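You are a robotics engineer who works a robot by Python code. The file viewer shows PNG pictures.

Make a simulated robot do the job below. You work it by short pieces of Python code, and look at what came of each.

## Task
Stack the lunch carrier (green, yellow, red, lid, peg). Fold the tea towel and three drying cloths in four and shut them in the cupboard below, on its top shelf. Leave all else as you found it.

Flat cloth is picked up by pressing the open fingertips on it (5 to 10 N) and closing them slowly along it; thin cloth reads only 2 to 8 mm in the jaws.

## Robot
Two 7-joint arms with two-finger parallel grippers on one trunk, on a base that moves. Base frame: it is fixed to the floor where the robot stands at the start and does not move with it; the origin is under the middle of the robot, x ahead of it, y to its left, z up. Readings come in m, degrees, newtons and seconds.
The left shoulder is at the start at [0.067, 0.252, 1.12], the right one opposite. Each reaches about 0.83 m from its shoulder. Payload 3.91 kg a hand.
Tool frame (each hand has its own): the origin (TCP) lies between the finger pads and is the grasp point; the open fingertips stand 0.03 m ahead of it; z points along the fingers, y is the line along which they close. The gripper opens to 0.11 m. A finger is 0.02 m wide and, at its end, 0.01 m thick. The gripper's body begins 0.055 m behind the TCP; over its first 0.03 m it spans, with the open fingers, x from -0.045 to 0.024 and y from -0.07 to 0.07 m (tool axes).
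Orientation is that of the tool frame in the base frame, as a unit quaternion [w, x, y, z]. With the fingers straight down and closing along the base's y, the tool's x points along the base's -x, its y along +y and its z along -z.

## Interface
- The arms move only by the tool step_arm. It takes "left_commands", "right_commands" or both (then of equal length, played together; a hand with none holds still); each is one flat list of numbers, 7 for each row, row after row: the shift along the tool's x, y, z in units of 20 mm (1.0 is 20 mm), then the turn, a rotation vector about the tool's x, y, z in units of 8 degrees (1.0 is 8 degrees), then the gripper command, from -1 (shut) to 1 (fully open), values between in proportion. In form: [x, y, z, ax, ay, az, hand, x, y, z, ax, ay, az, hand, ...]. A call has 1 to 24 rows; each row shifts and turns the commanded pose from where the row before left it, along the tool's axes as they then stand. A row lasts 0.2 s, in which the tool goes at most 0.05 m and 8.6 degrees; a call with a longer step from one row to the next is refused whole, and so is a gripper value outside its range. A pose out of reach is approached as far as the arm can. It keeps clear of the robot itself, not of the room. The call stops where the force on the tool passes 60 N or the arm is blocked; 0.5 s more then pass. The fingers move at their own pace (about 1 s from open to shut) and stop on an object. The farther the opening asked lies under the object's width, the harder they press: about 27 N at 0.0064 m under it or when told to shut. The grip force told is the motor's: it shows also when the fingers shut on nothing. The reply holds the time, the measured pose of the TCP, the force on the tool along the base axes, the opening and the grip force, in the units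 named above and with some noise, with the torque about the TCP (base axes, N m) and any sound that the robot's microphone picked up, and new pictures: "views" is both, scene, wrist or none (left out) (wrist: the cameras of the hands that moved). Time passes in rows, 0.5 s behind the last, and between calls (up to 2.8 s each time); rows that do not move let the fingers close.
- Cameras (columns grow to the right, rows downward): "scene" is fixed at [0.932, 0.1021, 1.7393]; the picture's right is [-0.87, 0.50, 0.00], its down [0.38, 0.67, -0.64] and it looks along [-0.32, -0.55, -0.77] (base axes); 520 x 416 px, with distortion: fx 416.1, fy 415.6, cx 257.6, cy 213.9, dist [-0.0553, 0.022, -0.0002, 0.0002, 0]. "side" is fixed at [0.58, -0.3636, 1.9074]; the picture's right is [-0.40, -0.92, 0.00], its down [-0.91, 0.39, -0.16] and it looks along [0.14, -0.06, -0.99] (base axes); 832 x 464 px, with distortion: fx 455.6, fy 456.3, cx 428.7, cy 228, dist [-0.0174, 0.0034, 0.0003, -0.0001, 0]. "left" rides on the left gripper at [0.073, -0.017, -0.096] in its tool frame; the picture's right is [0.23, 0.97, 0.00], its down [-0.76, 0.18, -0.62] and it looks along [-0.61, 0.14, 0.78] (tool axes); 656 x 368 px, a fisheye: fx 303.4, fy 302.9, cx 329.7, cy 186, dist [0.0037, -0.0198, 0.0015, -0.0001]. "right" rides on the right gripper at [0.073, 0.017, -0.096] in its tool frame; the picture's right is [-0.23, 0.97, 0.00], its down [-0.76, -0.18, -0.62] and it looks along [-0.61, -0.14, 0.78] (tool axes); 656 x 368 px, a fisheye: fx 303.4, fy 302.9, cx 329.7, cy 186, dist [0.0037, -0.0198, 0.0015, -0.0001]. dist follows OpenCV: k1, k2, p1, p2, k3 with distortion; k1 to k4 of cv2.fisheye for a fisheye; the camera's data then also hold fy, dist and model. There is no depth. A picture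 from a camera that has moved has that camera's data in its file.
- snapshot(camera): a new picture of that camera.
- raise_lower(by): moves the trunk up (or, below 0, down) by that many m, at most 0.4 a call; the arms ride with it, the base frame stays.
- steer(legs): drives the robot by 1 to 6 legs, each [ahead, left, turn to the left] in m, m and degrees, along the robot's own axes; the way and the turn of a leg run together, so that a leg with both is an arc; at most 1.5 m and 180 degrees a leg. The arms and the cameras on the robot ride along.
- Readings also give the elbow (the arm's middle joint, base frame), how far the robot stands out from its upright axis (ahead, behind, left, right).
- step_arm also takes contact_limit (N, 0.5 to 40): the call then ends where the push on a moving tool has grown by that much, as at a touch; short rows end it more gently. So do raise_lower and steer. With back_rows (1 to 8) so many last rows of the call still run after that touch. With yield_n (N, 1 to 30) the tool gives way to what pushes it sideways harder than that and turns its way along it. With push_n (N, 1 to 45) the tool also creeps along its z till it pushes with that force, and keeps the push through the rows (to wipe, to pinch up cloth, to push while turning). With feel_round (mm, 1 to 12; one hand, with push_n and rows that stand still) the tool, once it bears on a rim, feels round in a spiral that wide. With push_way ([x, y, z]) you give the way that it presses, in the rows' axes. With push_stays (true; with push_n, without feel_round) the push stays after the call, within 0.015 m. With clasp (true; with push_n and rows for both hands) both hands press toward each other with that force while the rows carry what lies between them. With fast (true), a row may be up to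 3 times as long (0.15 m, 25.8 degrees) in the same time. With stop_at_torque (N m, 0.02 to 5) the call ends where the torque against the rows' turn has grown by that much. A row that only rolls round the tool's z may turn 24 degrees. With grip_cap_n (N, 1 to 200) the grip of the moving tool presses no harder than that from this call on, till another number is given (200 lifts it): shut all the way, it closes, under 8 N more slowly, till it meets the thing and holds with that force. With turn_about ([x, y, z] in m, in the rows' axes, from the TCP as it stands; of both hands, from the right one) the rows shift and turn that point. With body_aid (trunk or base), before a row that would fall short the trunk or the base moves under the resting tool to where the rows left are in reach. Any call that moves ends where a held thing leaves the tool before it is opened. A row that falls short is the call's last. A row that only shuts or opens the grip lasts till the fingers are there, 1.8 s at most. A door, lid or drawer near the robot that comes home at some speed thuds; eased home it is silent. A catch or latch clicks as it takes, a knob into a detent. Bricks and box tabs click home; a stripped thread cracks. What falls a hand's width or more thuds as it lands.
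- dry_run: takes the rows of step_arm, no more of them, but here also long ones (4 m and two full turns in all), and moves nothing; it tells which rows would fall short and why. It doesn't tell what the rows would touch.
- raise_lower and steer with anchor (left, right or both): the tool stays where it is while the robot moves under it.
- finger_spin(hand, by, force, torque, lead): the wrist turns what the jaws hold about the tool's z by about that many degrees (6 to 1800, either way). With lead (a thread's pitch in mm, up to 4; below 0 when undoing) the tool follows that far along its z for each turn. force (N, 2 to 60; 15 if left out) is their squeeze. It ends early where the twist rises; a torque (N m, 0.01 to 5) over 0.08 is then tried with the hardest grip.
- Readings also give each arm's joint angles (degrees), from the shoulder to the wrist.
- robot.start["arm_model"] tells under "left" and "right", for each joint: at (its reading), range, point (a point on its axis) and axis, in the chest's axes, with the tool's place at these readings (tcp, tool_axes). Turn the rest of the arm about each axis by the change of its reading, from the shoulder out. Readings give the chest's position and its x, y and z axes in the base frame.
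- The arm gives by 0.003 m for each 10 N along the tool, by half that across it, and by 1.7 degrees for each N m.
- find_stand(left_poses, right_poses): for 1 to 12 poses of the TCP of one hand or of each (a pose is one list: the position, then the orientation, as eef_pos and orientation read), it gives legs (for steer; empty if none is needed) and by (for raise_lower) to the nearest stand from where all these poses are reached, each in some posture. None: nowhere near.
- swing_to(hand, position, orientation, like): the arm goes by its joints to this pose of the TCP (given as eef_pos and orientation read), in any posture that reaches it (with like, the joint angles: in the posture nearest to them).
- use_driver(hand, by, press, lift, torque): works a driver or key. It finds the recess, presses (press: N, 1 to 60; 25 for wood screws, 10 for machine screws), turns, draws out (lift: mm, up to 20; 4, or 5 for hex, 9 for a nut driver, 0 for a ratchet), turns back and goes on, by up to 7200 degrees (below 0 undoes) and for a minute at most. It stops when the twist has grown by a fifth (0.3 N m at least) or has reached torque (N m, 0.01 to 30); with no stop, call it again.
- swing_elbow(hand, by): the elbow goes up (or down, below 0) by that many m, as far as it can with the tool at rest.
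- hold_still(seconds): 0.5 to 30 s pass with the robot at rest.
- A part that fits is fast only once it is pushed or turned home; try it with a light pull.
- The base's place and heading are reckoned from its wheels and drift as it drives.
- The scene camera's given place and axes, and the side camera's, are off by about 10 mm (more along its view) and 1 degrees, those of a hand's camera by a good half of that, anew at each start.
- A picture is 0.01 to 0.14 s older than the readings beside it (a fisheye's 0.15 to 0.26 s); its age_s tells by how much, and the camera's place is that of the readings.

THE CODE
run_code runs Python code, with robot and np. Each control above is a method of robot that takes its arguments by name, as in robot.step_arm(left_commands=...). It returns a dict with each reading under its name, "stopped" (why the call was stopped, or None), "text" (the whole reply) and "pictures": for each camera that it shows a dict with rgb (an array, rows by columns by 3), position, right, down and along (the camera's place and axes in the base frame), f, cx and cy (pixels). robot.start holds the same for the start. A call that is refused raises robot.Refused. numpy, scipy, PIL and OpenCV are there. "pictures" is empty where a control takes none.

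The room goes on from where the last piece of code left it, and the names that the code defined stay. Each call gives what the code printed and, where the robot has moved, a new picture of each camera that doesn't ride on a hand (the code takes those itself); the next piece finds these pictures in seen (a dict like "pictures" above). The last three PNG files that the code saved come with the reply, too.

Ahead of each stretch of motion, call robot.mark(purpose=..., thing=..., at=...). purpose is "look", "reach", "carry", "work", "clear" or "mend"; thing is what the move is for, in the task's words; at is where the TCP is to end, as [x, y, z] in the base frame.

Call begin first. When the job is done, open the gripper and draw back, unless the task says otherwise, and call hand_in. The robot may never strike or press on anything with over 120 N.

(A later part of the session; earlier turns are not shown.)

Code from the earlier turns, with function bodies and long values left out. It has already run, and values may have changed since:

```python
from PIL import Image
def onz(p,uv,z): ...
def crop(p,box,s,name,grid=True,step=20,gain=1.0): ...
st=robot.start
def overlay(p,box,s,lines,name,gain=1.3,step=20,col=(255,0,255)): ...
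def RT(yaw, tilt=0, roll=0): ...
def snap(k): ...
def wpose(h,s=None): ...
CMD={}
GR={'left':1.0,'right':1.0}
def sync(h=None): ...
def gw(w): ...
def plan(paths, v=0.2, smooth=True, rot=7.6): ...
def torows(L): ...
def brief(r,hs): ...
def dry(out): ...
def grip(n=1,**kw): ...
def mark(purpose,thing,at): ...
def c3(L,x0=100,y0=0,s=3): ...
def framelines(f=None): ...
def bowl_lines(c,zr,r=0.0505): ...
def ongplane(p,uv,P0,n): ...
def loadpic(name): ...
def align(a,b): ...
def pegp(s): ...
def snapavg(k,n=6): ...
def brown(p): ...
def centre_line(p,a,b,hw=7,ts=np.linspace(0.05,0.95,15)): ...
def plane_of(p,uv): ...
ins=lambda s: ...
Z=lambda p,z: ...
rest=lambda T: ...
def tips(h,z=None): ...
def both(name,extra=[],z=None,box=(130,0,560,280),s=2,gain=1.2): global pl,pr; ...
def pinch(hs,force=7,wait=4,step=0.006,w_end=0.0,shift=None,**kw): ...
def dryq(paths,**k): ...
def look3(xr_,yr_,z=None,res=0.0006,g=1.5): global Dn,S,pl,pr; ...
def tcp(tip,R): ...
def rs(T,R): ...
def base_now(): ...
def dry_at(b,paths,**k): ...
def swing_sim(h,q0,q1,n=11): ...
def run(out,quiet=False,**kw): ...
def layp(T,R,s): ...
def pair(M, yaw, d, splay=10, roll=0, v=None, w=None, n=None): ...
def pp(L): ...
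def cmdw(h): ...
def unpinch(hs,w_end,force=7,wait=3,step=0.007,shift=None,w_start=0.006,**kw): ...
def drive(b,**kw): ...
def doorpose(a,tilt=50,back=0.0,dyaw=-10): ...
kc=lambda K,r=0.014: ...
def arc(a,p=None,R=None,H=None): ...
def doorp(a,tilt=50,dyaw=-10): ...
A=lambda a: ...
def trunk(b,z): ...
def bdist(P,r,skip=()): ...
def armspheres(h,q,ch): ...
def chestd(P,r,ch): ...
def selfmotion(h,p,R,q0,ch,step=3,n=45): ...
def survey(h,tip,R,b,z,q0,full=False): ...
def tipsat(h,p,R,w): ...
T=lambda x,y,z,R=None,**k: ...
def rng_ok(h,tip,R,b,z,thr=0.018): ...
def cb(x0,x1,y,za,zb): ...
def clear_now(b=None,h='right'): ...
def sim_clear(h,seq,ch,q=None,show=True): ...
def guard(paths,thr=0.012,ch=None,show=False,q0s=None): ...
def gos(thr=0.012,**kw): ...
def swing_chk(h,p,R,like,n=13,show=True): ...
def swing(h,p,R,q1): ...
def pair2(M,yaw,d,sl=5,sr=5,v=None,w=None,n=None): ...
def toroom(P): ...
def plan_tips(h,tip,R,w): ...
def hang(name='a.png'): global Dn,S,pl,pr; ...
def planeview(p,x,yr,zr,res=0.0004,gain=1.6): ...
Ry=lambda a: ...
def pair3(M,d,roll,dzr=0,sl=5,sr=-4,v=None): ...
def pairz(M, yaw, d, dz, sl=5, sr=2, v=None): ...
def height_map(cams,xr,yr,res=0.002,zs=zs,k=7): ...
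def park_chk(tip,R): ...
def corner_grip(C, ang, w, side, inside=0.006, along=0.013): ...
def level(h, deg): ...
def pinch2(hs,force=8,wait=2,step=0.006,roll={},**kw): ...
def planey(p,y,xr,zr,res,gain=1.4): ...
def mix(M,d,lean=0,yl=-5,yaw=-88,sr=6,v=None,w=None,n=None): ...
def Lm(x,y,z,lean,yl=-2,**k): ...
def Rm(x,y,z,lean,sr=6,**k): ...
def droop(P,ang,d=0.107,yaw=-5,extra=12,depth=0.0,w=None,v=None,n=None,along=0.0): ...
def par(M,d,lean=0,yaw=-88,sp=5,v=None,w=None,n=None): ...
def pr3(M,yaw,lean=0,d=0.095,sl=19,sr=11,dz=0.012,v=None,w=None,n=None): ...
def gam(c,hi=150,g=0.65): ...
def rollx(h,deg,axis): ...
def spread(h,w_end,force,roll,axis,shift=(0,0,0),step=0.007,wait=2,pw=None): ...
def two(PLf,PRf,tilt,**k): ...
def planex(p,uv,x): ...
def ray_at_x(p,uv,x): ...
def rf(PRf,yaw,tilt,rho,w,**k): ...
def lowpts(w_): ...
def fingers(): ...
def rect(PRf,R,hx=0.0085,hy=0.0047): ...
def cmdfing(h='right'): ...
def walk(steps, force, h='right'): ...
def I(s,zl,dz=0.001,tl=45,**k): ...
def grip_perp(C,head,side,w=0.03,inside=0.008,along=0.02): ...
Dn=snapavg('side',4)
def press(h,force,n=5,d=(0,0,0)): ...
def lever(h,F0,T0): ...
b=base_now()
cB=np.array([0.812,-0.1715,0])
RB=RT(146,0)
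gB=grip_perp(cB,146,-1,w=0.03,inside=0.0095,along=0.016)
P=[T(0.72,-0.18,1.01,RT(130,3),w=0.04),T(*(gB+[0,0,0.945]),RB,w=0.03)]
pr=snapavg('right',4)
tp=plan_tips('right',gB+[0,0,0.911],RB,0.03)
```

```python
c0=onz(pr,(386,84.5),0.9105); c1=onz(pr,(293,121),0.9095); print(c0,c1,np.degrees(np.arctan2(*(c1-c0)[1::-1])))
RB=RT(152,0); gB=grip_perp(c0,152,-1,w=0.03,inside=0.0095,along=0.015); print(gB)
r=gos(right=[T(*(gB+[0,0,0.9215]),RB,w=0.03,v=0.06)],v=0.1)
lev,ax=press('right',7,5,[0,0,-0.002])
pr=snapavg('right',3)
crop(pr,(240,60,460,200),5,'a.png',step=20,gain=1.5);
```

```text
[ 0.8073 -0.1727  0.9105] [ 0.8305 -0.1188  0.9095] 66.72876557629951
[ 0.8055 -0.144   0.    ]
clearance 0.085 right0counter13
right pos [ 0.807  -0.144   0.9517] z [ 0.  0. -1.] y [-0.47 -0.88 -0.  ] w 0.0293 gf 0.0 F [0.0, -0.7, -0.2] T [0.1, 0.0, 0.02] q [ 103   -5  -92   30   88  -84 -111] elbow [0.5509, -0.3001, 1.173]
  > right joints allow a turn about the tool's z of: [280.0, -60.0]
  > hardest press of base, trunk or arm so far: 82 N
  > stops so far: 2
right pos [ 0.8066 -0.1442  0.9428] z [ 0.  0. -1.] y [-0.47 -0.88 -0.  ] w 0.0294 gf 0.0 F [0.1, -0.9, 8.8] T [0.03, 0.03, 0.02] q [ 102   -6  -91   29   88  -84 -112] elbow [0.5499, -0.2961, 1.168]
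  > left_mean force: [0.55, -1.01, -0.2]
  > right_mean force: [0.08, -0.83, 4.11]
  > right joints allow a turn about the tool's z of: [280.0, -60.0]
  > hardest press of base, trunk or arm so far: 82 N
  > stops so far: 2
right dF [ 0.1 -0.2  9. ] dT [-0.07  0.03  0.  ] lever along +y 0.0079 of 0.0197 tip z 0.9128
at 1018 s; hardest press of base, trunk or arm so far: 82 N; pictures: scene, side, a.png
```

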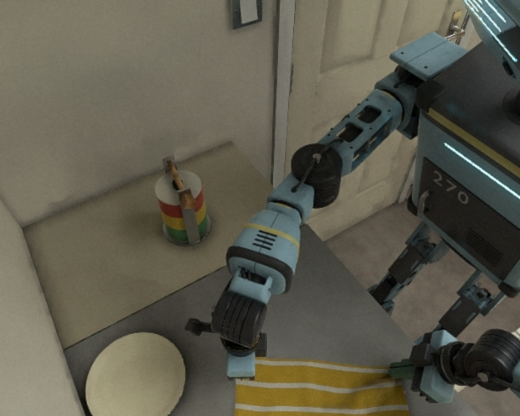

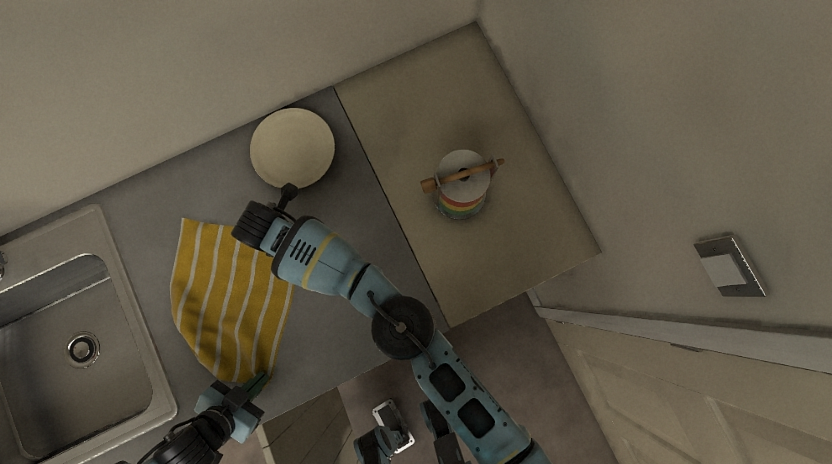

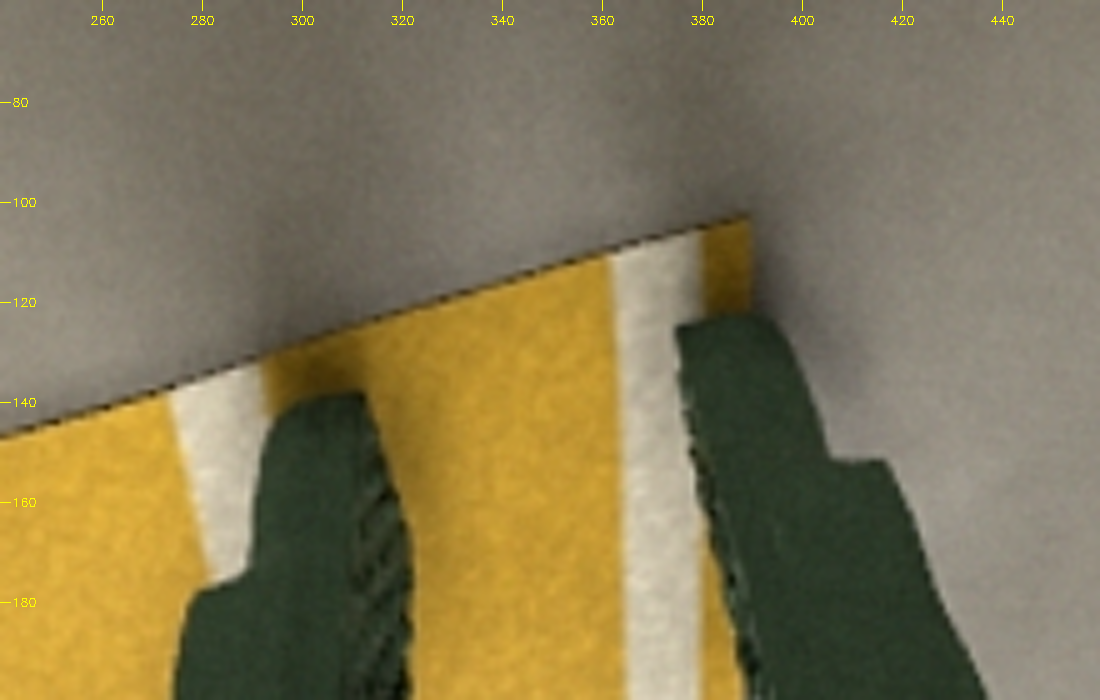

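```python
r=pinch(['right'],8,wait=1,step=0.006); sync()
pl_,Rl_=wpose('left'); tl_=pl_+0.03*Rl_[:,2]; pr_,Rr_=wpose('right'); tr_=pr_+0.03*Rr_[:,2]; print(tl_,tr_,np.linalg.norm(tl_-tr_))
Q0=[(T(*tl_,Rl_,n=2),T(*(tr_+[0,0,0.002]),Rr_,n=2)),(T(*tl_,Rl_),T(*(tr_+[-0.003,0.001,0.02]),Rr_,v=0.06))]
Q1=[pr3((0.668,-0.125,0.936),-54,0,d=0.286,sl=28,sr=3,dz=0),pr3((0.615,-0.15,0.934),-76,0,d=0.286,sl=26,sr=6,dz=0),pr3((0.55,-0.143,0.928),-88,0,d=0.286,sl=24,sr=8,dz=0)]
print(dryq(pp(Q0+Q1))); print(guard(pp(Q0+Q1),-1,show=True))
```

```text
right pos [ 0.8055 -0.144   0.943 ] z [ 0.01  0.   -1.  ] y [-0.47 -0.88 -0.01] w 0.0 gf 13.5 F [-0.2, -1.8, 7.4] T [0.1, 0.03, 0.04] q [ 102   -5  -92   31   87  -84 -111] elbow [0.5509, -0.3002, 1.168]
  > left_mean force: [0.64, -0.75, -0.06]
  > right_mean force: [-0.37, -1.61, 7.68]
  > right joints allow a turn about the tool's z of: [280.0, -60.0]
  > hardest press of base, trunk or arm so far: 82 N
  > stops so far: 2
[0.5591 0.0093 0.9278] [ 0.8058 -0.1439  0.913 ] 0.29076327492674725
every row is in reach
   left 0 [0.551 0.022 0.954] min 0.067 counter12 [ 115   50 -116  131   65  -44   29] elbow [0.4  0.37 1.22] err 0.000
   left 1 [0.551 0.022 0.954] min 0.068 counter12 [ 115   50 -116  131   65  -44   29] elbow [0.4  0.37 1.22] err 0.000
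   left 2 [0.576 0.002 0.962] min 0.074 counter12 [ 117   44 -114  125   70  -46   30] elbow [0.42 0.35 1.23] err 0.000
   left 3 [0.577 0.002 0.961] min 0.081 counter12 [ 119   42 -117  118   92  -43   -8] elbow [0.43 0.34 1.24] err 0.000
   left 4 [0.545 0.012 0.955] min 0.081 counter12 [ 119   44 -118  122   95  -46  -22] elbow [0.42 0.35 1.24] err 0.000
   right 0 [ 0.806 -0.144  0.945] min 0.079 counter13 [ 102   -1  -92   36   87  -84 -110] elbow [ 0.56 -0.32  1.17] err 0.000
   right 1 [ 0.803 -0.143  0.963] min 0.088 counter13 [ 104    1  -91   39   88  -85 -108] elbow [ 0.56 -0.33  1.18] err 0.000
   right 2 [ 0.753 -0.242  0.966] min 0.055 carrier6 [103  26 -90  73  89 -86 -73] elbow [ 0.55 -0.48  1.18] err 0.000
   right 3 [ 0.65  -0.292  0.964] min 0.042 carrier7 [101  45 -89 106  87 -82 -39] elbow [ 0.5  -0.58  1.17] err 0.000
   right 4 [ 0.555 -0.29   0.958] min 0.055 frame4 [ 99  53 -90 127  82 -79 -12] elbow [ 0.47 -0.61  1.17] err 0.000
(np.float64(0.041596198391878295), 'right3carrier7')
at 1025 s; hardest press of base, trunk or arm so far: 82 N; pictures: scene, side
```

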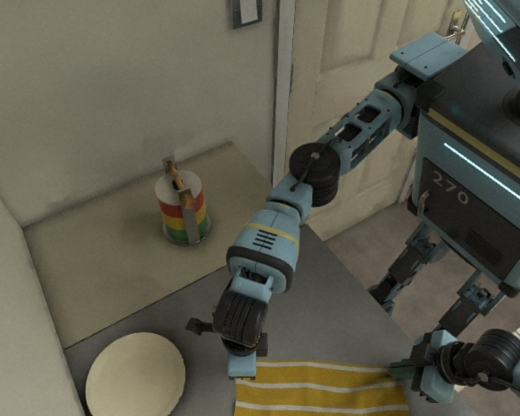

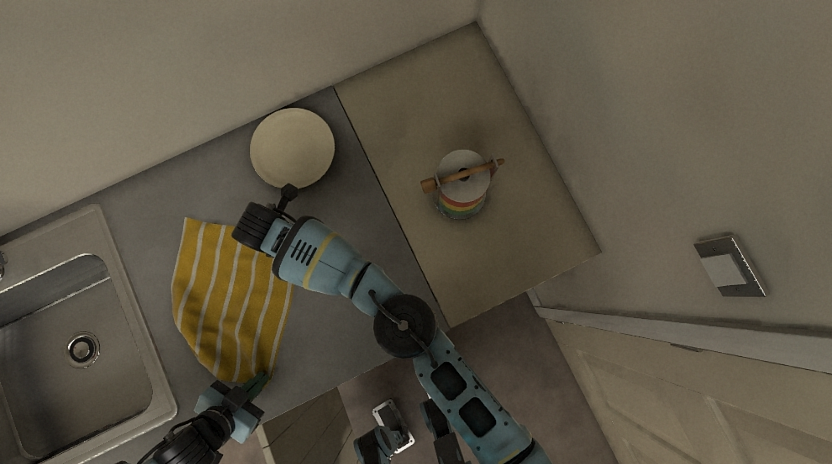

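```python
pr=snapavg('right',4)
crop(pr,(220,40,460,200),5,'a.png',step=20,gain=1.5); brief({'text':''},['right'])
```

```text
right pos [ 0.8055 -0.144   0.943 ] z [ 0.01  0.   -1.  ] y [-0.47 -0.88 -0.01] w 0.0 gf 13.5 F [-0.2, -1.8, 7.4] T [0.1, 0.03, 0.04] q [ 102   -5  -92   31   87  -84 -111] elbow [0.5509, -0.3002, 1.168]
  >
at 1025 s; hardest press of base, trunk or arm so far: 82 N; pictures: a.png
```

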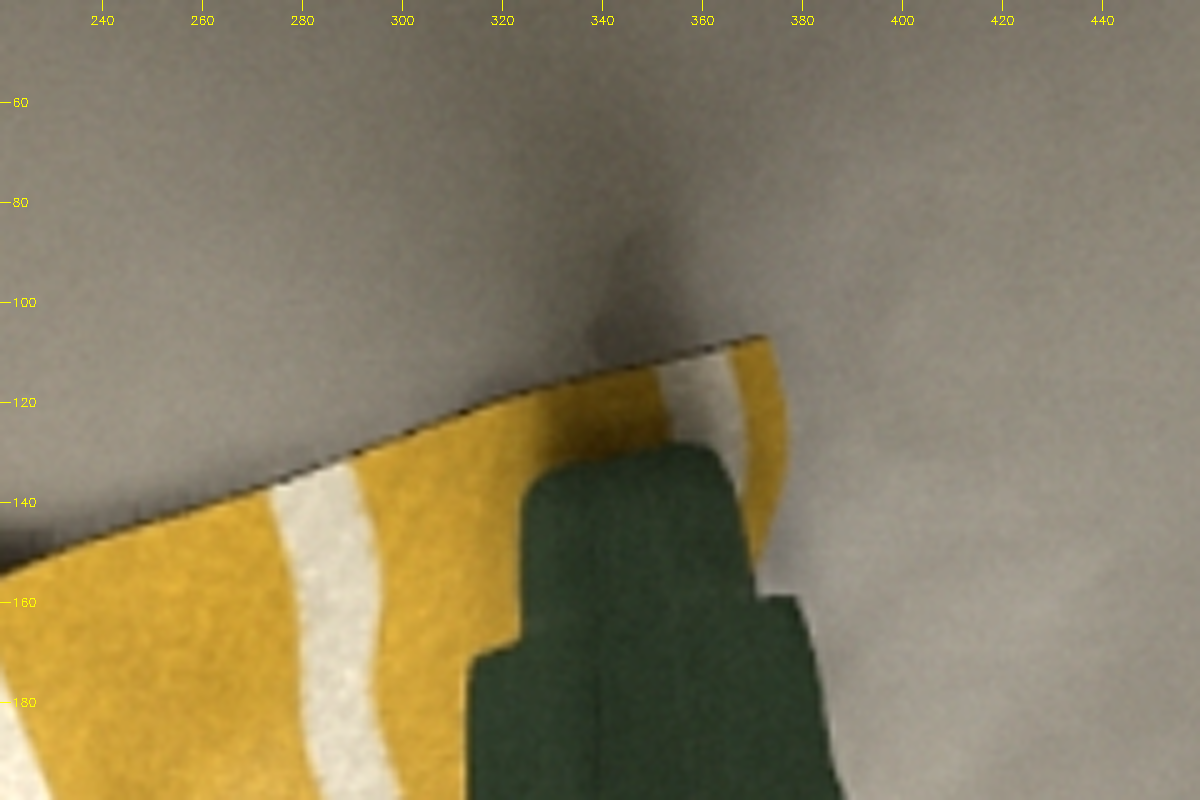

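```python
Aa=tl_.copy(); Aa[2]=0
a0=np.degrees(np.arctan2(*(tr_-tl_)[1::-1])); print(a0)
PR=[]
for a_,rr in zip(np.linspace(a0,-92,6)[1:],[0.2895,0.289,0.289,0.289,0.289]):
    q=Aa+rr*np.array([np.cos(np.radians(a_)),np.sin(np.radians(a_)),0])
    PR.append(T(q[0],q[1],tr_[2]-0.0015,RT(152+(a_-a0),0)))
print(dryq(dict(right=PR))); print(guard(dict(right=PR),0.02,show=True))
mark('work','yellow drying cloth',PR[-1]['p'])
r=run(plan({'right':PR},v=0.1,smooth=True),push_n=4)
look3((0.48,0.92),(-0.33,0.13),z=0.911,res=0.00075)
```

```text
-31.849578460685173
every row is in reach
   right 0 [ 0.768 -0.191  0.942] min 0.075 counter13 [102  15 -92  63  86 -84 -87] elbow [ 0.56 -0.42  1.17] err 0.000
   right 1 [ 0.721 -0.23   0.942] min 0.059 carrier6 [102  27 -93  82  85 -84 -67] elbow [ 0.55 -0.48  1.17] err 0.000
   right 2 [ 0.668 -0.259  0.942] min 0.055 carrier7 [101  36 -93  99  83 -84 -47] elbow [ 0.53 -0.53  1.17] err 0.000
   right 3 [ 0.609 -0.275  0.942] min 0.063 carrier7 [101  42 -94 113  81 -84 -27] elbow [ 0.51 -0.57  1.17] err 0.000
   right 4 [ 0.549 -0.279  0.942] min 0.075 counter13 [ 99  46 -94 126  78 -85  -6] elbow [ 0.5  -0.58  1.16] err 0.000
(np.float64(0.05505187942472631), 'right2carrier7')
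right pos [ 0.5507 -0.2796  0.9432] z [-0. -0. -1.] y [-1.   -0.03  0.  ] w 0.0 gf 13.1 F [1.4, -0.5, 5.2] T [0.13, -0.03, 0.03] q [ 95  42 -89 125  78 -89  -5] elbow [0.507, -0.5651, 1.1459]
  > right joints allow a turn about the tool's z of: [180.0, -170.0]
  > hardest press of base, trunk or arm so far: 82 N
  > stops so far: 2
at 1030 s; hardest press of base, trunk or arm so far: 82 N; pictures: scene, side, a.png, b.png
```

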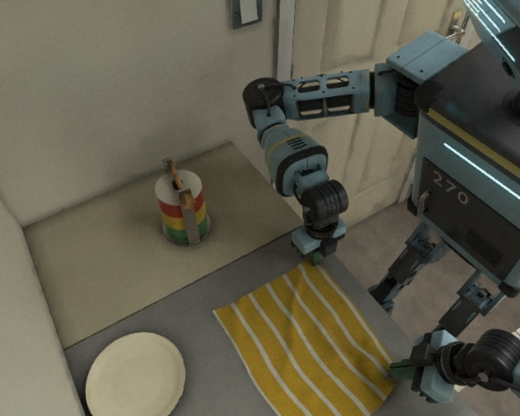

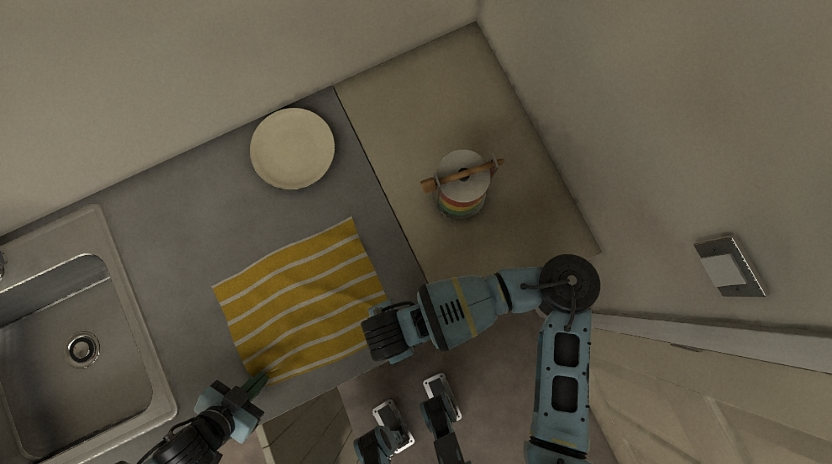

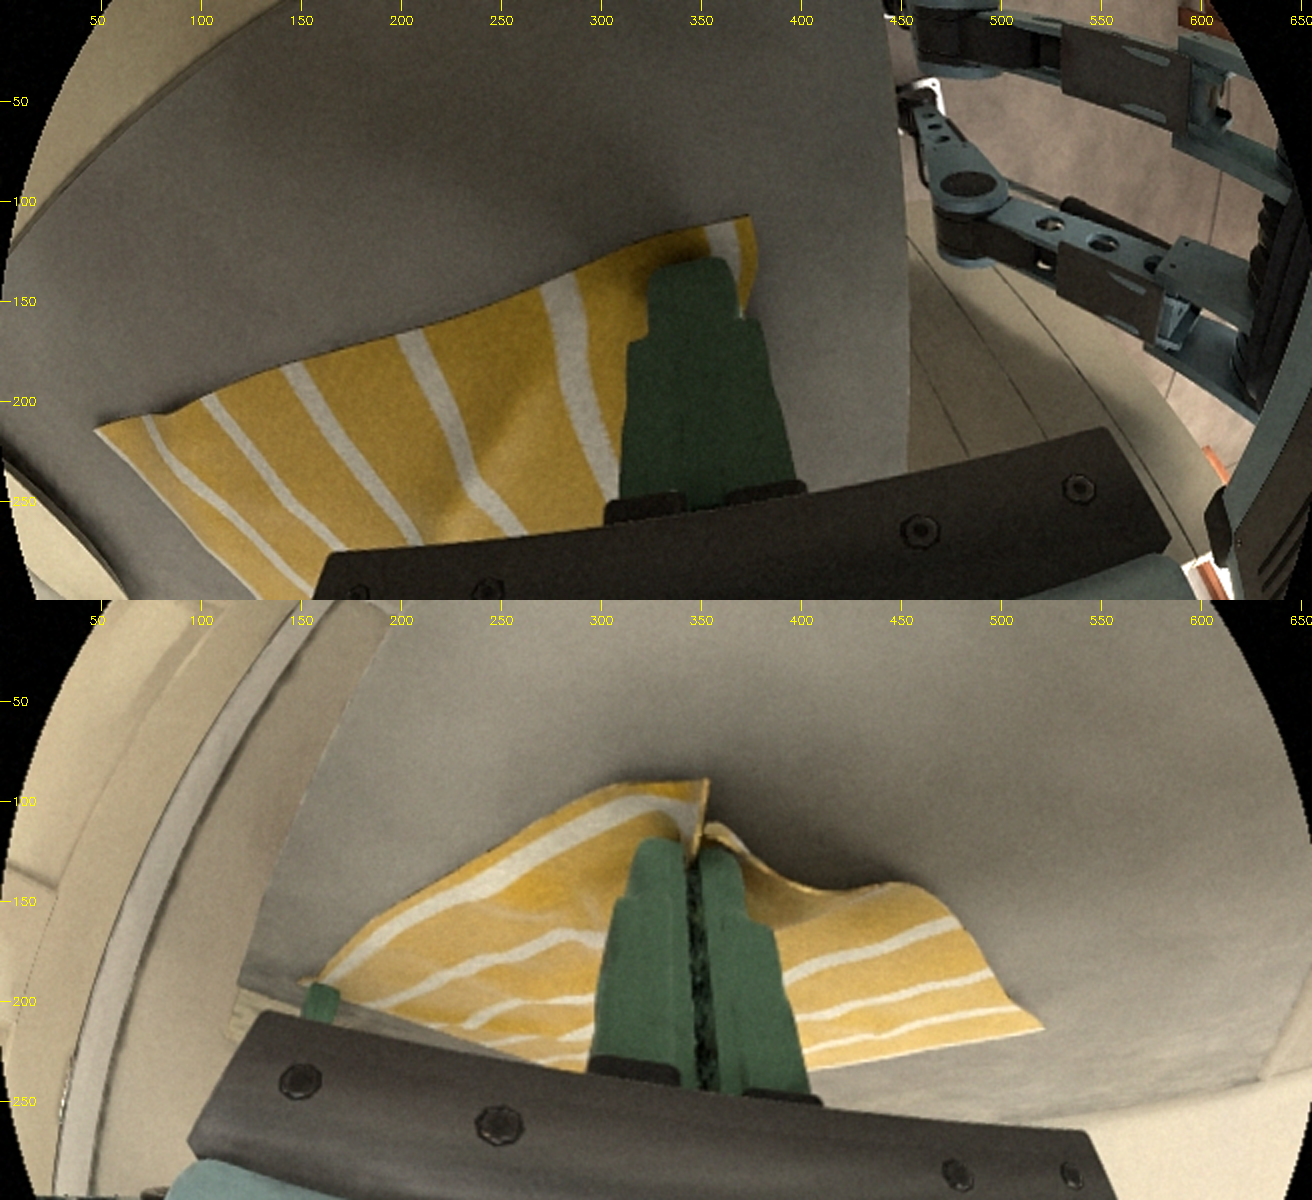

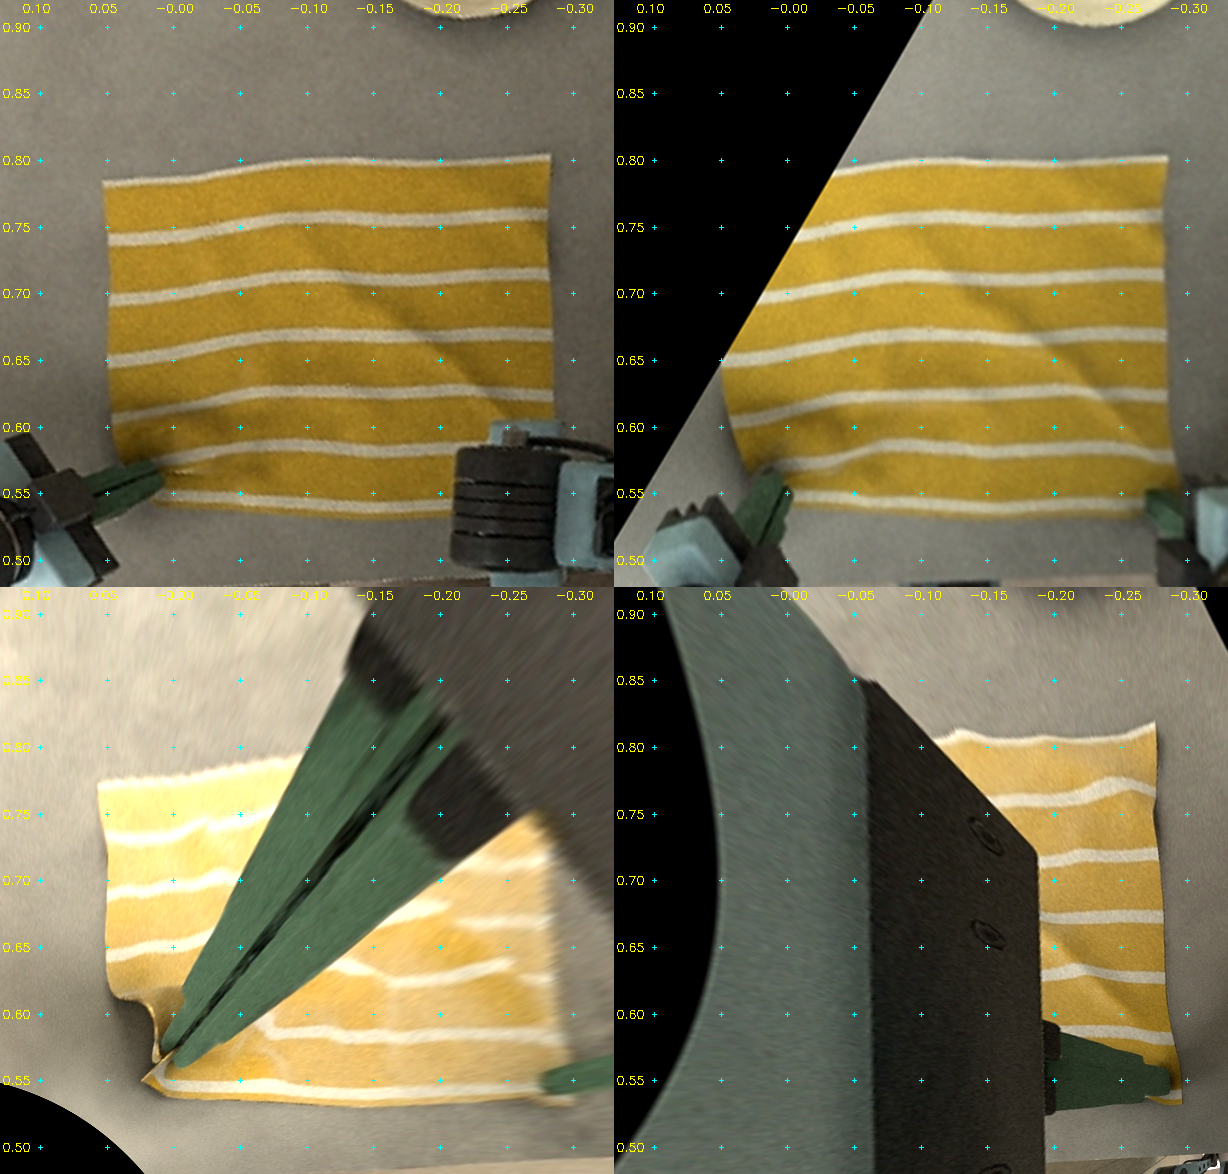

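```python
RU=RT(-86,30)
mark('clear','yellow drying cloth',tcp((0.535,0.022,0.915),RU))
P=[T(0.553,0.018,0.925,RT(-78,30)),T(0.551,0.022,0.9165,RU,v=0.04)]
print(dryq(dict(left=P)))
r=gos(left=P,v=0.08)
F0=np.array(st['left_ft_force']); T0=np.array(st['left_torque'])
r=unpinch(['left'],0.036,force=6,wait=3,step=0.006,w_start=0.012,shift={'left':(-0.016,-0.001,0)},push_way=list(map(float,RU.T@[0,0,-1.])))
lever('left',F0,T0)
pl=snapavg('left',3)
crop(pl,(200,20,500,200),4,'a.png',step=20,gain=1.3);
```

```text
every row is in reach
clearance 0.056 left1counter12
left pos [0.5506 0.0366 0.9426] z [ 0.03 -0.5  -0.86] y [ 1.    0.07 -0.  ] w 0.002 gf 26.8 F [0.1, -3.5, 2.3] T [0.07, 0.06, 0.03] q [ 116   54 -119  121  100  -42  -35] elbow [0.379, 0.3879, 1.2211]
  > left joints allow a turn about the tool's z of: [140.0, -220.0]
  > hardest press of base, trunk or arm so far: 82 N
  > stops so far: 2
left pos [0.5355 0.0364 0.9421] z [ 0.04 -0.5  -0.87] y [1.   0.07 0.  ] w 0.0356 gf 0.0 F [1.5, -0.7, 7.8] T [0.05, 0.06, 0.05] q [ 116   56 -119  124   96  -42  -31] elbow [0.3721, 0.3931, 1.2209]
  > left joints allow a turn about the tool's z of: [140.0, -210.0]
  > hardest press of base, trunk or arm so far: 82 N
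  > stops so far: 2
left dF [1.4 2.8 5.5] dT [-0.02  0.    0.02] lever along +y -0.0090 of 0.0228 tip z 0.9161
at 1033 s; hardest press of base, trunk or arm so far: 82 N; pictures: scene, side, a.png
```

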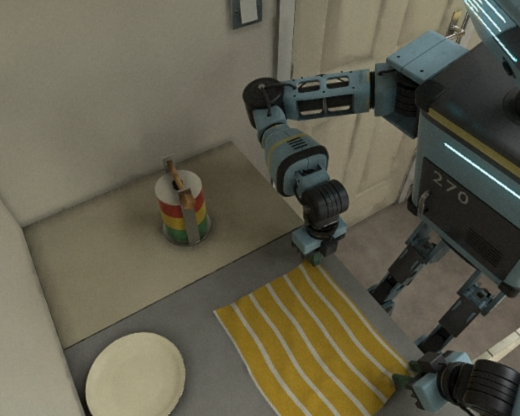

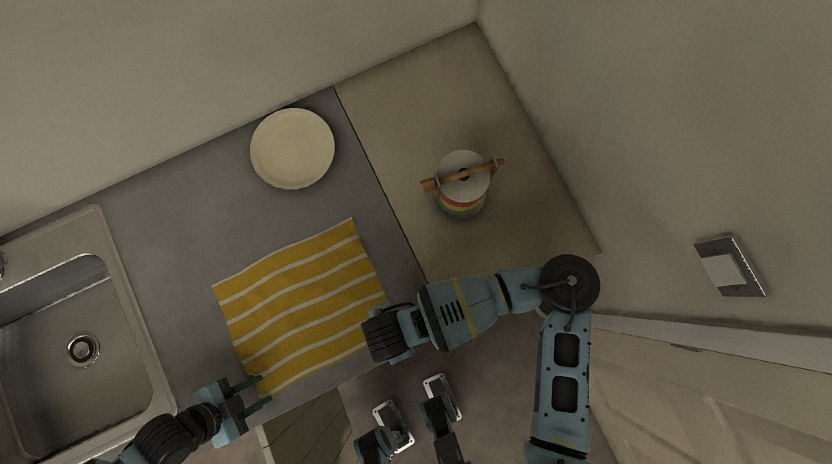

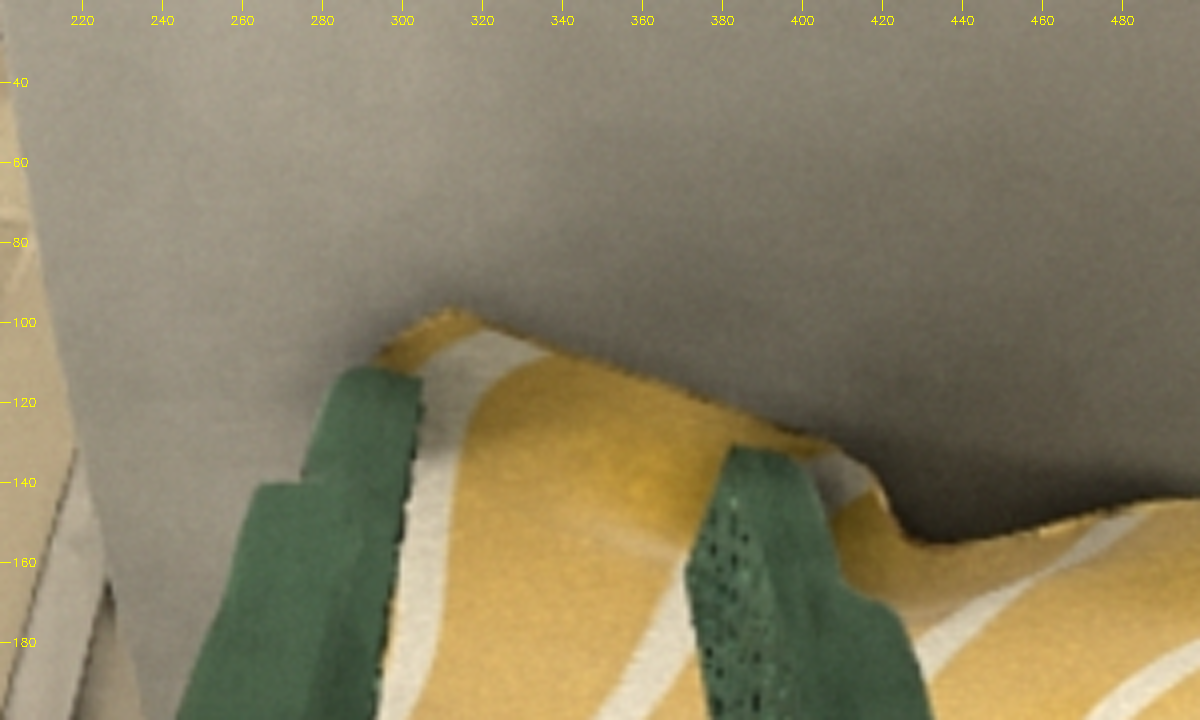

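```python
sync()
pl_,Rl_=wpose('left'); tl_=pl_+0.03*Rl_[:,2]; pr_,Rr_=wpose('right'); tr_=pr_+0.03*Rr_[:,2]
mark('reach','yellow drying cloth',(0.658,-0.118,0.945))
Q=[(T(*(tl_+[0.002,0,0.018]),Rl_,v=0.08),T(*(tr_+[0.002,0,0.018]),Rr_,v=0.08)),
   pr3((0.61,-0.122,0.96),-87,0,d=0.27,sl=16,sr=4,dz=0,w=0.04),pr3((0.658,-0.118,0.94),-87,0,d=0.255,sl=8,sr=6,dz=0,w=0.048)]
print(dryq(pp(Q)))
r=gos(**pp(Q),v=0.15)
look3((0.48,0.86),(-0.33,0.10),z=0.910,res=0.0007)
```

```text
every row is in reach
clearance 0.056 right2carrier7
left pos [0.6497 0.0138 0.9666] z [ 0.   -0.15 -0.99] y [ 1.    0.05 -0.01] w 0.0482 gf 0.0 F [0.3, -1.1, -0.1] T [0.13, 0.06, 0.02] q [ 121   31 -116   98  103  -62  -31] elbow [0.467, 0.2901, 1.2591]
right pos [ 0.6648 -0.249   0.9681] z [-0.01  0.1  -0.99] y [-1.   -0.05  0.  ] w 0.0477 gf 0.0 F [-0.6, -0.5, -0.2] T [0.06, -0.08, 0.02] q [ 98  35 -84 100  84 -86 -23] elbow [0.53, -0.5261, 1.157]
  > left joints allow a turn about the tool's z of: [140.0, -210.0]
  > right joints allow a turn about the tool's z of: [200.0, -140.0]
  > hardest press of base, trunk or arm so far: 82 N
  > stops so far: 2
at 1036 s; hardest press of base, trunk or arm so far: 82 N; pictures: scene, side, a.png, b.png
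```

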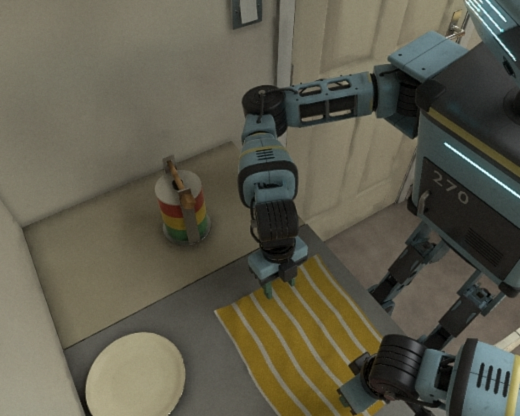

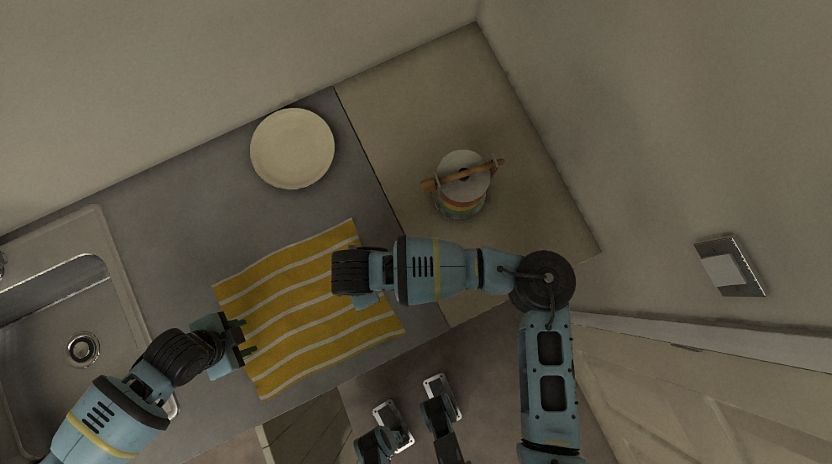

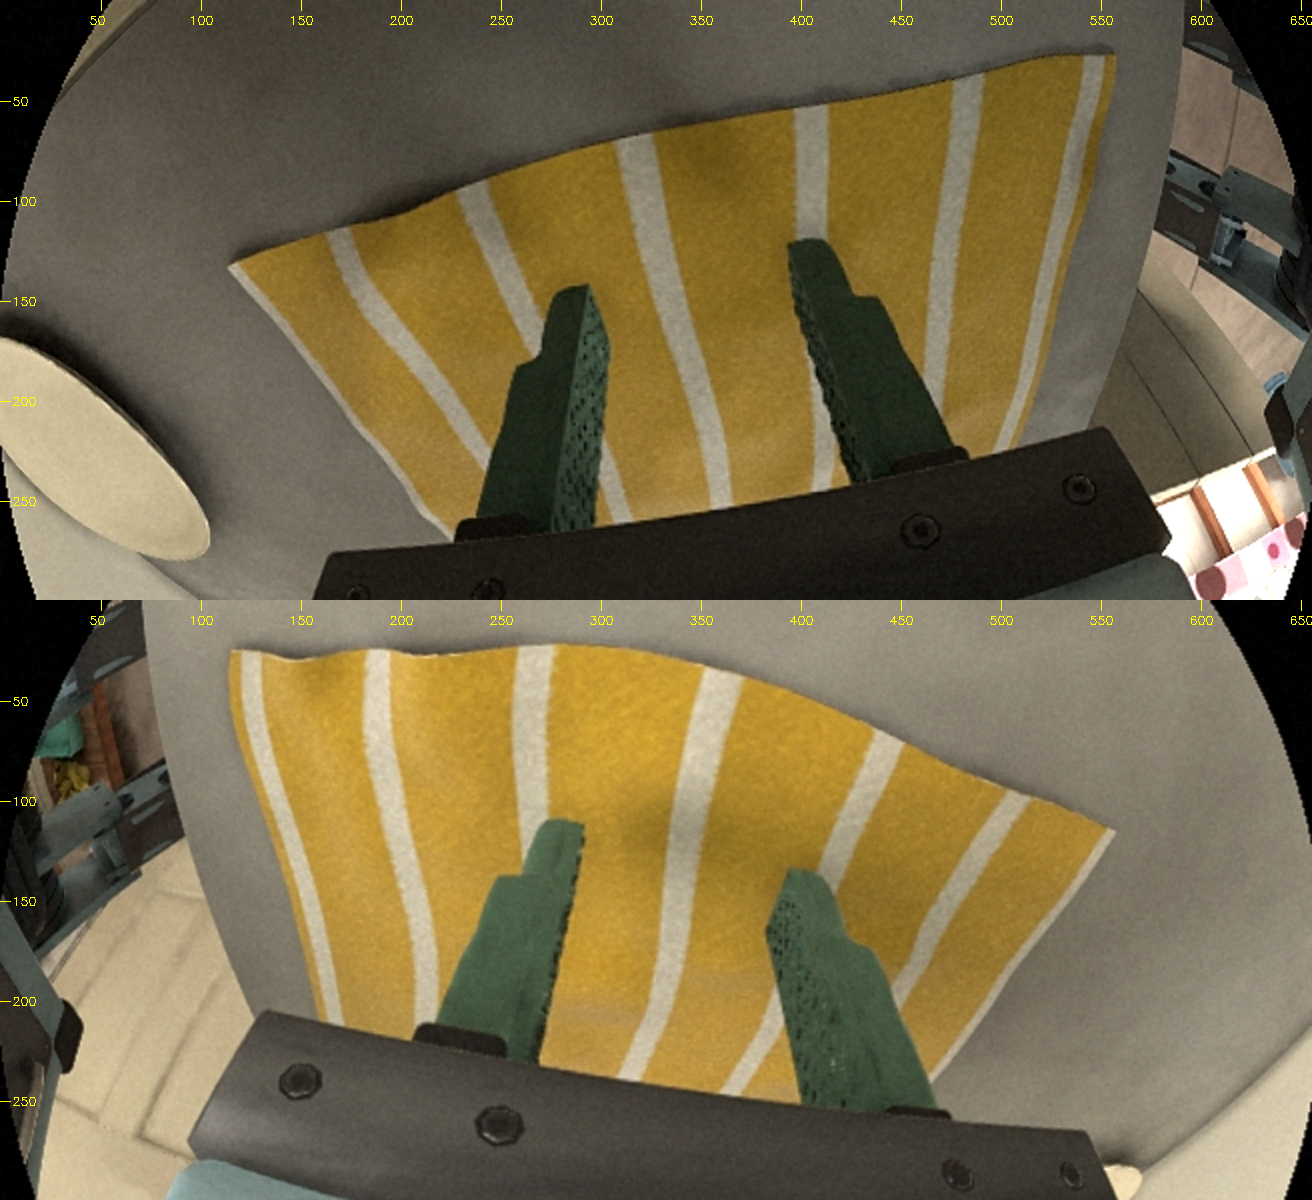

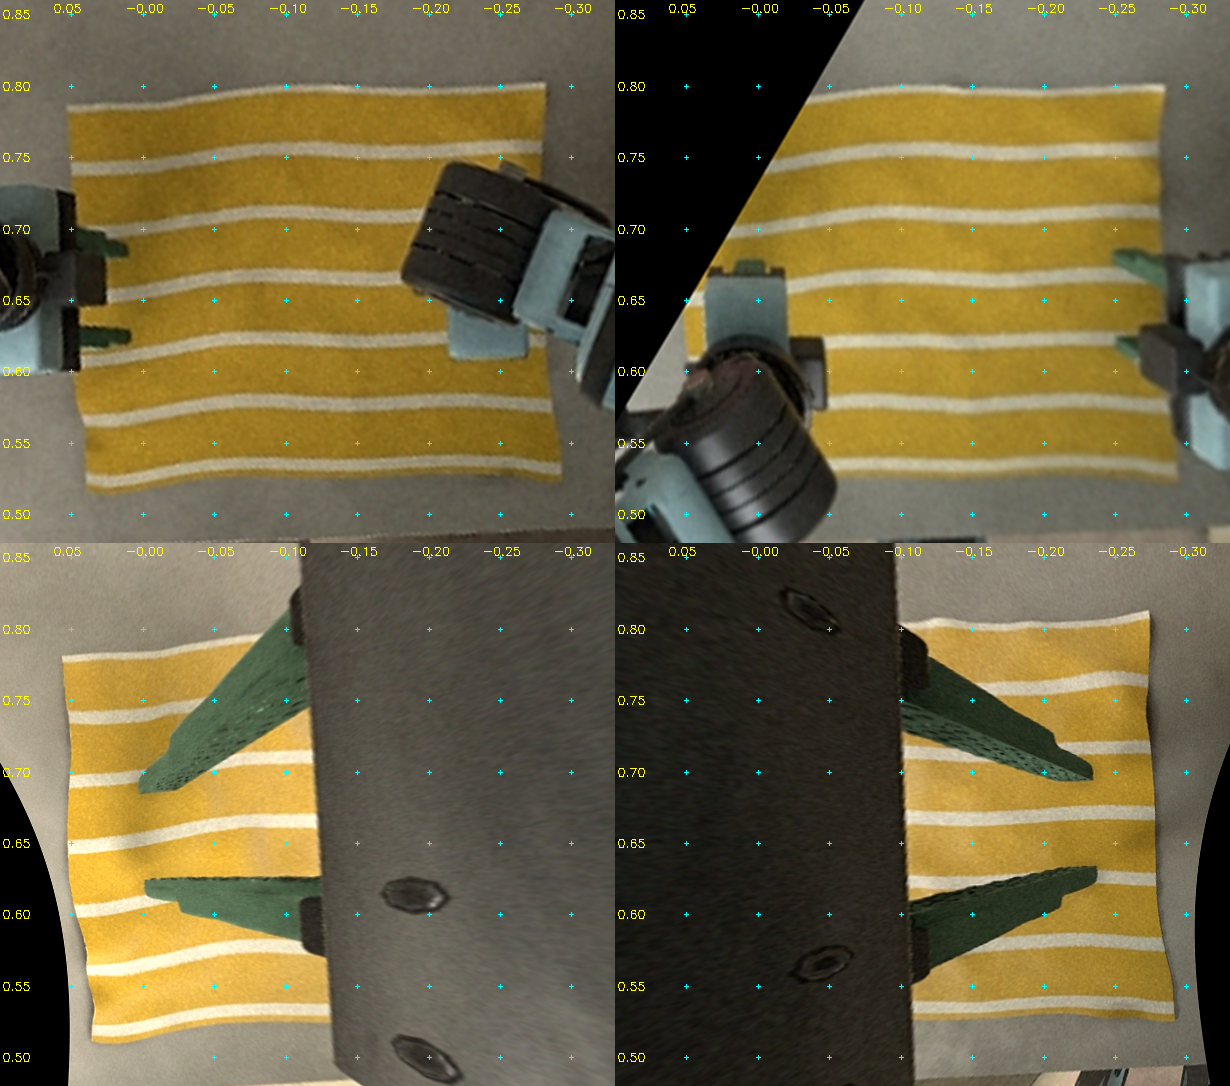

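```python
RL1=RT(-86,8); RR1=RT(92,6)
r=gos(left=[T(0.650,0.012,0.918,RL1,w=0.048)],right=[T(0.668,-0.240,0.919,RR1,w=0.048)],v=0.07)
FT={h:(np.array(st[h+'_ft_force']),np.array(st[h+'_torque'])) for h in('left','right')}
r=run({h:[(*CMD[h],GR[h])]*6 for h in('left','right')},push_n=8)
LV={h:lever(h,*FT[h]) for h in FT}
pr=snap('right'); pl=snap('left')
Image.fromarray(np.vstack([crop(pr,(200,40,500,200),4,None,step=20,gain=1.4),crop(pl,(200,40,500,200),4,None,step=20,gain=1.2)])).save('a.png')
```

```text
clearance 0.052 right0carrier7
left pos [0.6485 0.0162 0.9441] z [ 0.   -0.14 -0.99] y [ 1.    0.07 -0.01] w 0.0482 gf 0.0 F [0.8, -0.7, -0.2] T [0.09, 0.1, 0.01] q [ 120   31 -119   98  102  -59  -30] elbow [0.47, 0.2878, 1.2511]
right pos [ 0.6681 -0.2437  0.9463] z [-0.01  0.1  -0.99] y [-1.   -0.04  0.01] w 0.0477 gf 0.1 F [-0.5, -0.4, -0.1] T [0.05, -0.06, 0.02] q [ 96  33 -85  98  82 -84 -23] elbow [0.5309, -0.5201, 1.145]
  > left joints allow a turn about the tool's z of: [140.0, -210.0]
  > right joints allow a turn about the tool's z of: [200.0, -150.0]
  > hardest press of base, trunk or arm so far: 82 N
  > stops so far: 2
left pos [0.6485 0.0155 0.9409] z [ 0.01 -0.14 -0.99] y [ 1.    0.06 -0.  ] w 0.048 gf 0.0 F [0.8, 1.2, 9.6] T [0.11, 0.21, 0.01] q [ 120   30 -119   98  102  -59  -30] elbow [0.4712, 0.2871, 1.248]
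right pos [ 0.6681 -0.2439  0.9442] z [-0.    0.1  -0.99] y [-1.   -0.04 -0.  ] w 0.0477 gf 0.1 F [-0.5, -1.3, 8.7] T [0.01, -0.13, 0.0] q [ 96  33 -85  98  81 -84 -23] elbow [0.531, -0.5198, 1.1441]
  > left_mean force: [0.99, 0.59, 5.95]
  > right_mean force: [-0.32, -1.38, 6.15]
  > left joints allow a turn about the tool's z of: [140.0, -210.0]
  > right joints allow a turn about the tool's z of: [210.0, -150.0]
  > hardest press of base, trunk or arm so far: 82 N
  > stops so far: 2
left dF [0.  1.9 9.8] dT [0.02 0.11 0.  ] lever along +y -0.0115 of 0.0290 tip z 0.9112
right dF [ 0.  -0.9  8.8] dT [-0.04 -0.07 -0.02] lever along +y -0.0079 of 0.0289 tip z 0.9144
at 1038 s; hardest press of base, trunk or arm so far: 82 N; pictures: scene, side, a.png
```

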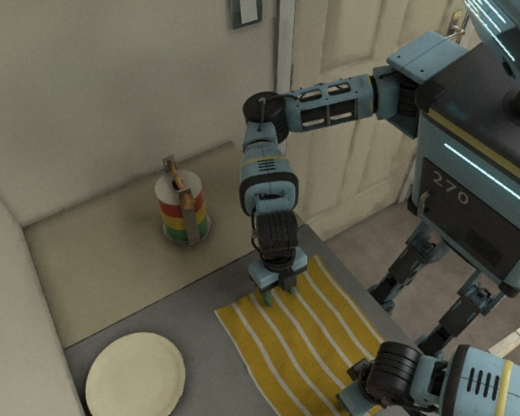

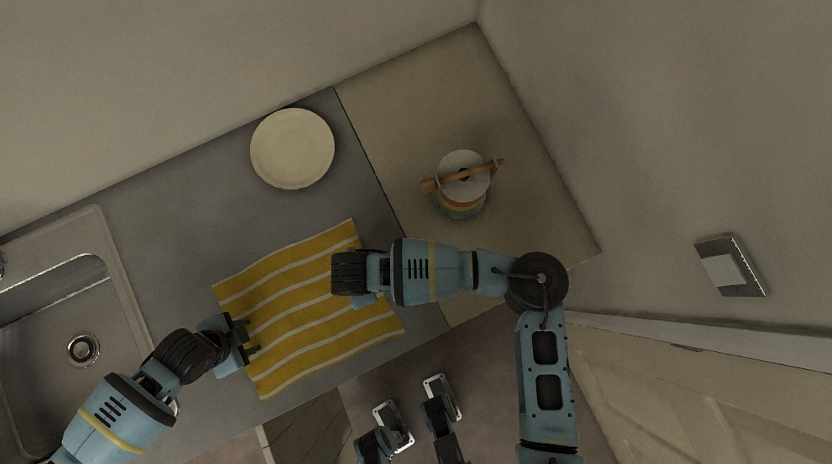

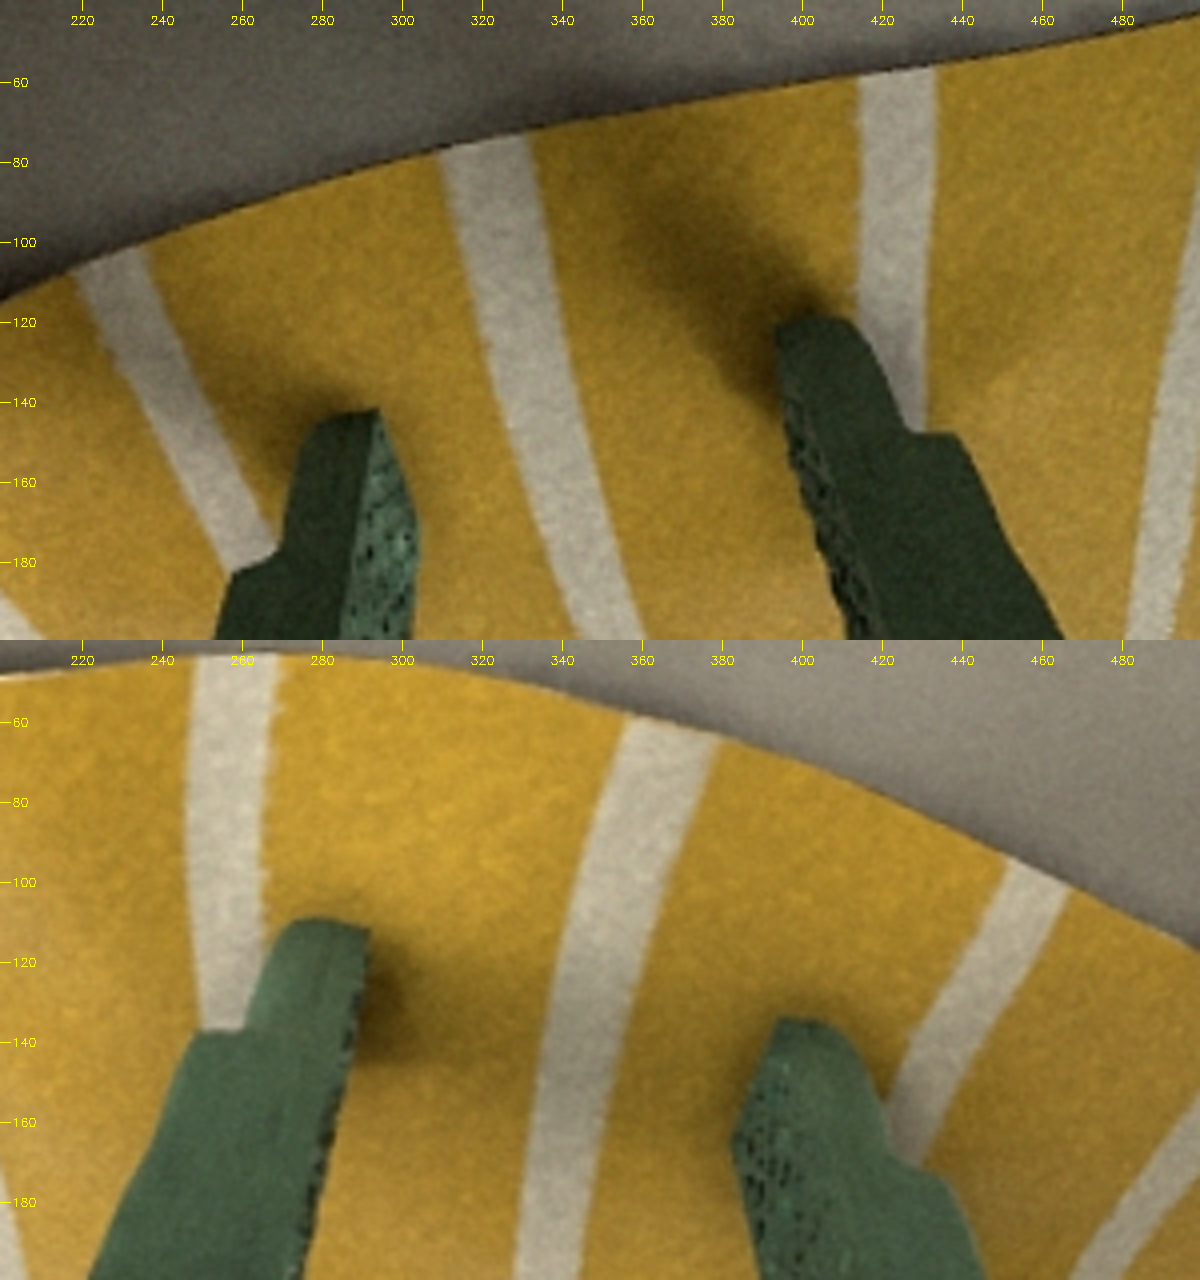

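```python
def pinch3(LV,force=8,step=0.006,gain=2.5,**kw):
    out={}; w0={h:(GR[h]+1)*0.055 for h in LV}; n=int(np.ceil(max(w0.values())/step))
    for h in LV:
        p,R,g=rollx(h,LV[h][0]*9*gain,LV[h][1]); L=[(*CMD[h],GR[h])]+[(p,R,g)]
        for k in range(1,n+1): L.append((p,R,gw(w0[h]*(1-k/n)) if k<n else -1.0))
        L.append(L[-1]); out[h]=L
    return run(out,push_n=force,**kw)
r=pinch3(LV,8)
pr=snap('right'); pl=snap('left')
Image.fromarray(np.vstack([crop(pr,(100,0,600,220),2.5,None,step=50,gain=1.4),crop(pl,(100,0,600,220),2.5,None,step=50,gain=1.2)])).save('a.png')
```

```text
left pos [0.6489 0.0148 0.9409] z [ 0.   -0.14 -0.99] y [ 1.    0.07 -0.01] w 0.0055 gf 3.1 F [-0.6, -0.6, 8.7] T [0.17, 0.09, 0.01] q [ 119   30 -118   98  101  -59  -29] elbow [0.472, 0.286, 1.2471]
right pos [ 0.6682 -0.2429  0.9442] z [ 0.    0.11 -0.99] y [-1.   -0.03 -0.01] w 0.0021 gf 26.9 F [0.4, 0.7, 5.6] T [0.06, -0.08, 0.03] q [ 96  34 -85  98  81 -84 -23] elbow [0.531, -0.52, 1.1422]
  > left_mean force: [0.15, -0.76, 8.06]
  > right_mean force: [-0.47, -0.64, 7.9]
  > left joints allow a turn about the tool's z of: [140.0, -210.0]
  > right joints allow a turn about the tool's z of: [210.0, -150.0]
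  > hardest press of base, trunk or arm so far: 82 N
  > stops so far: 2
at 1047 s; hardest press of base, trunk or arm so far: 82 N; pictures: scene, side, a.png
```

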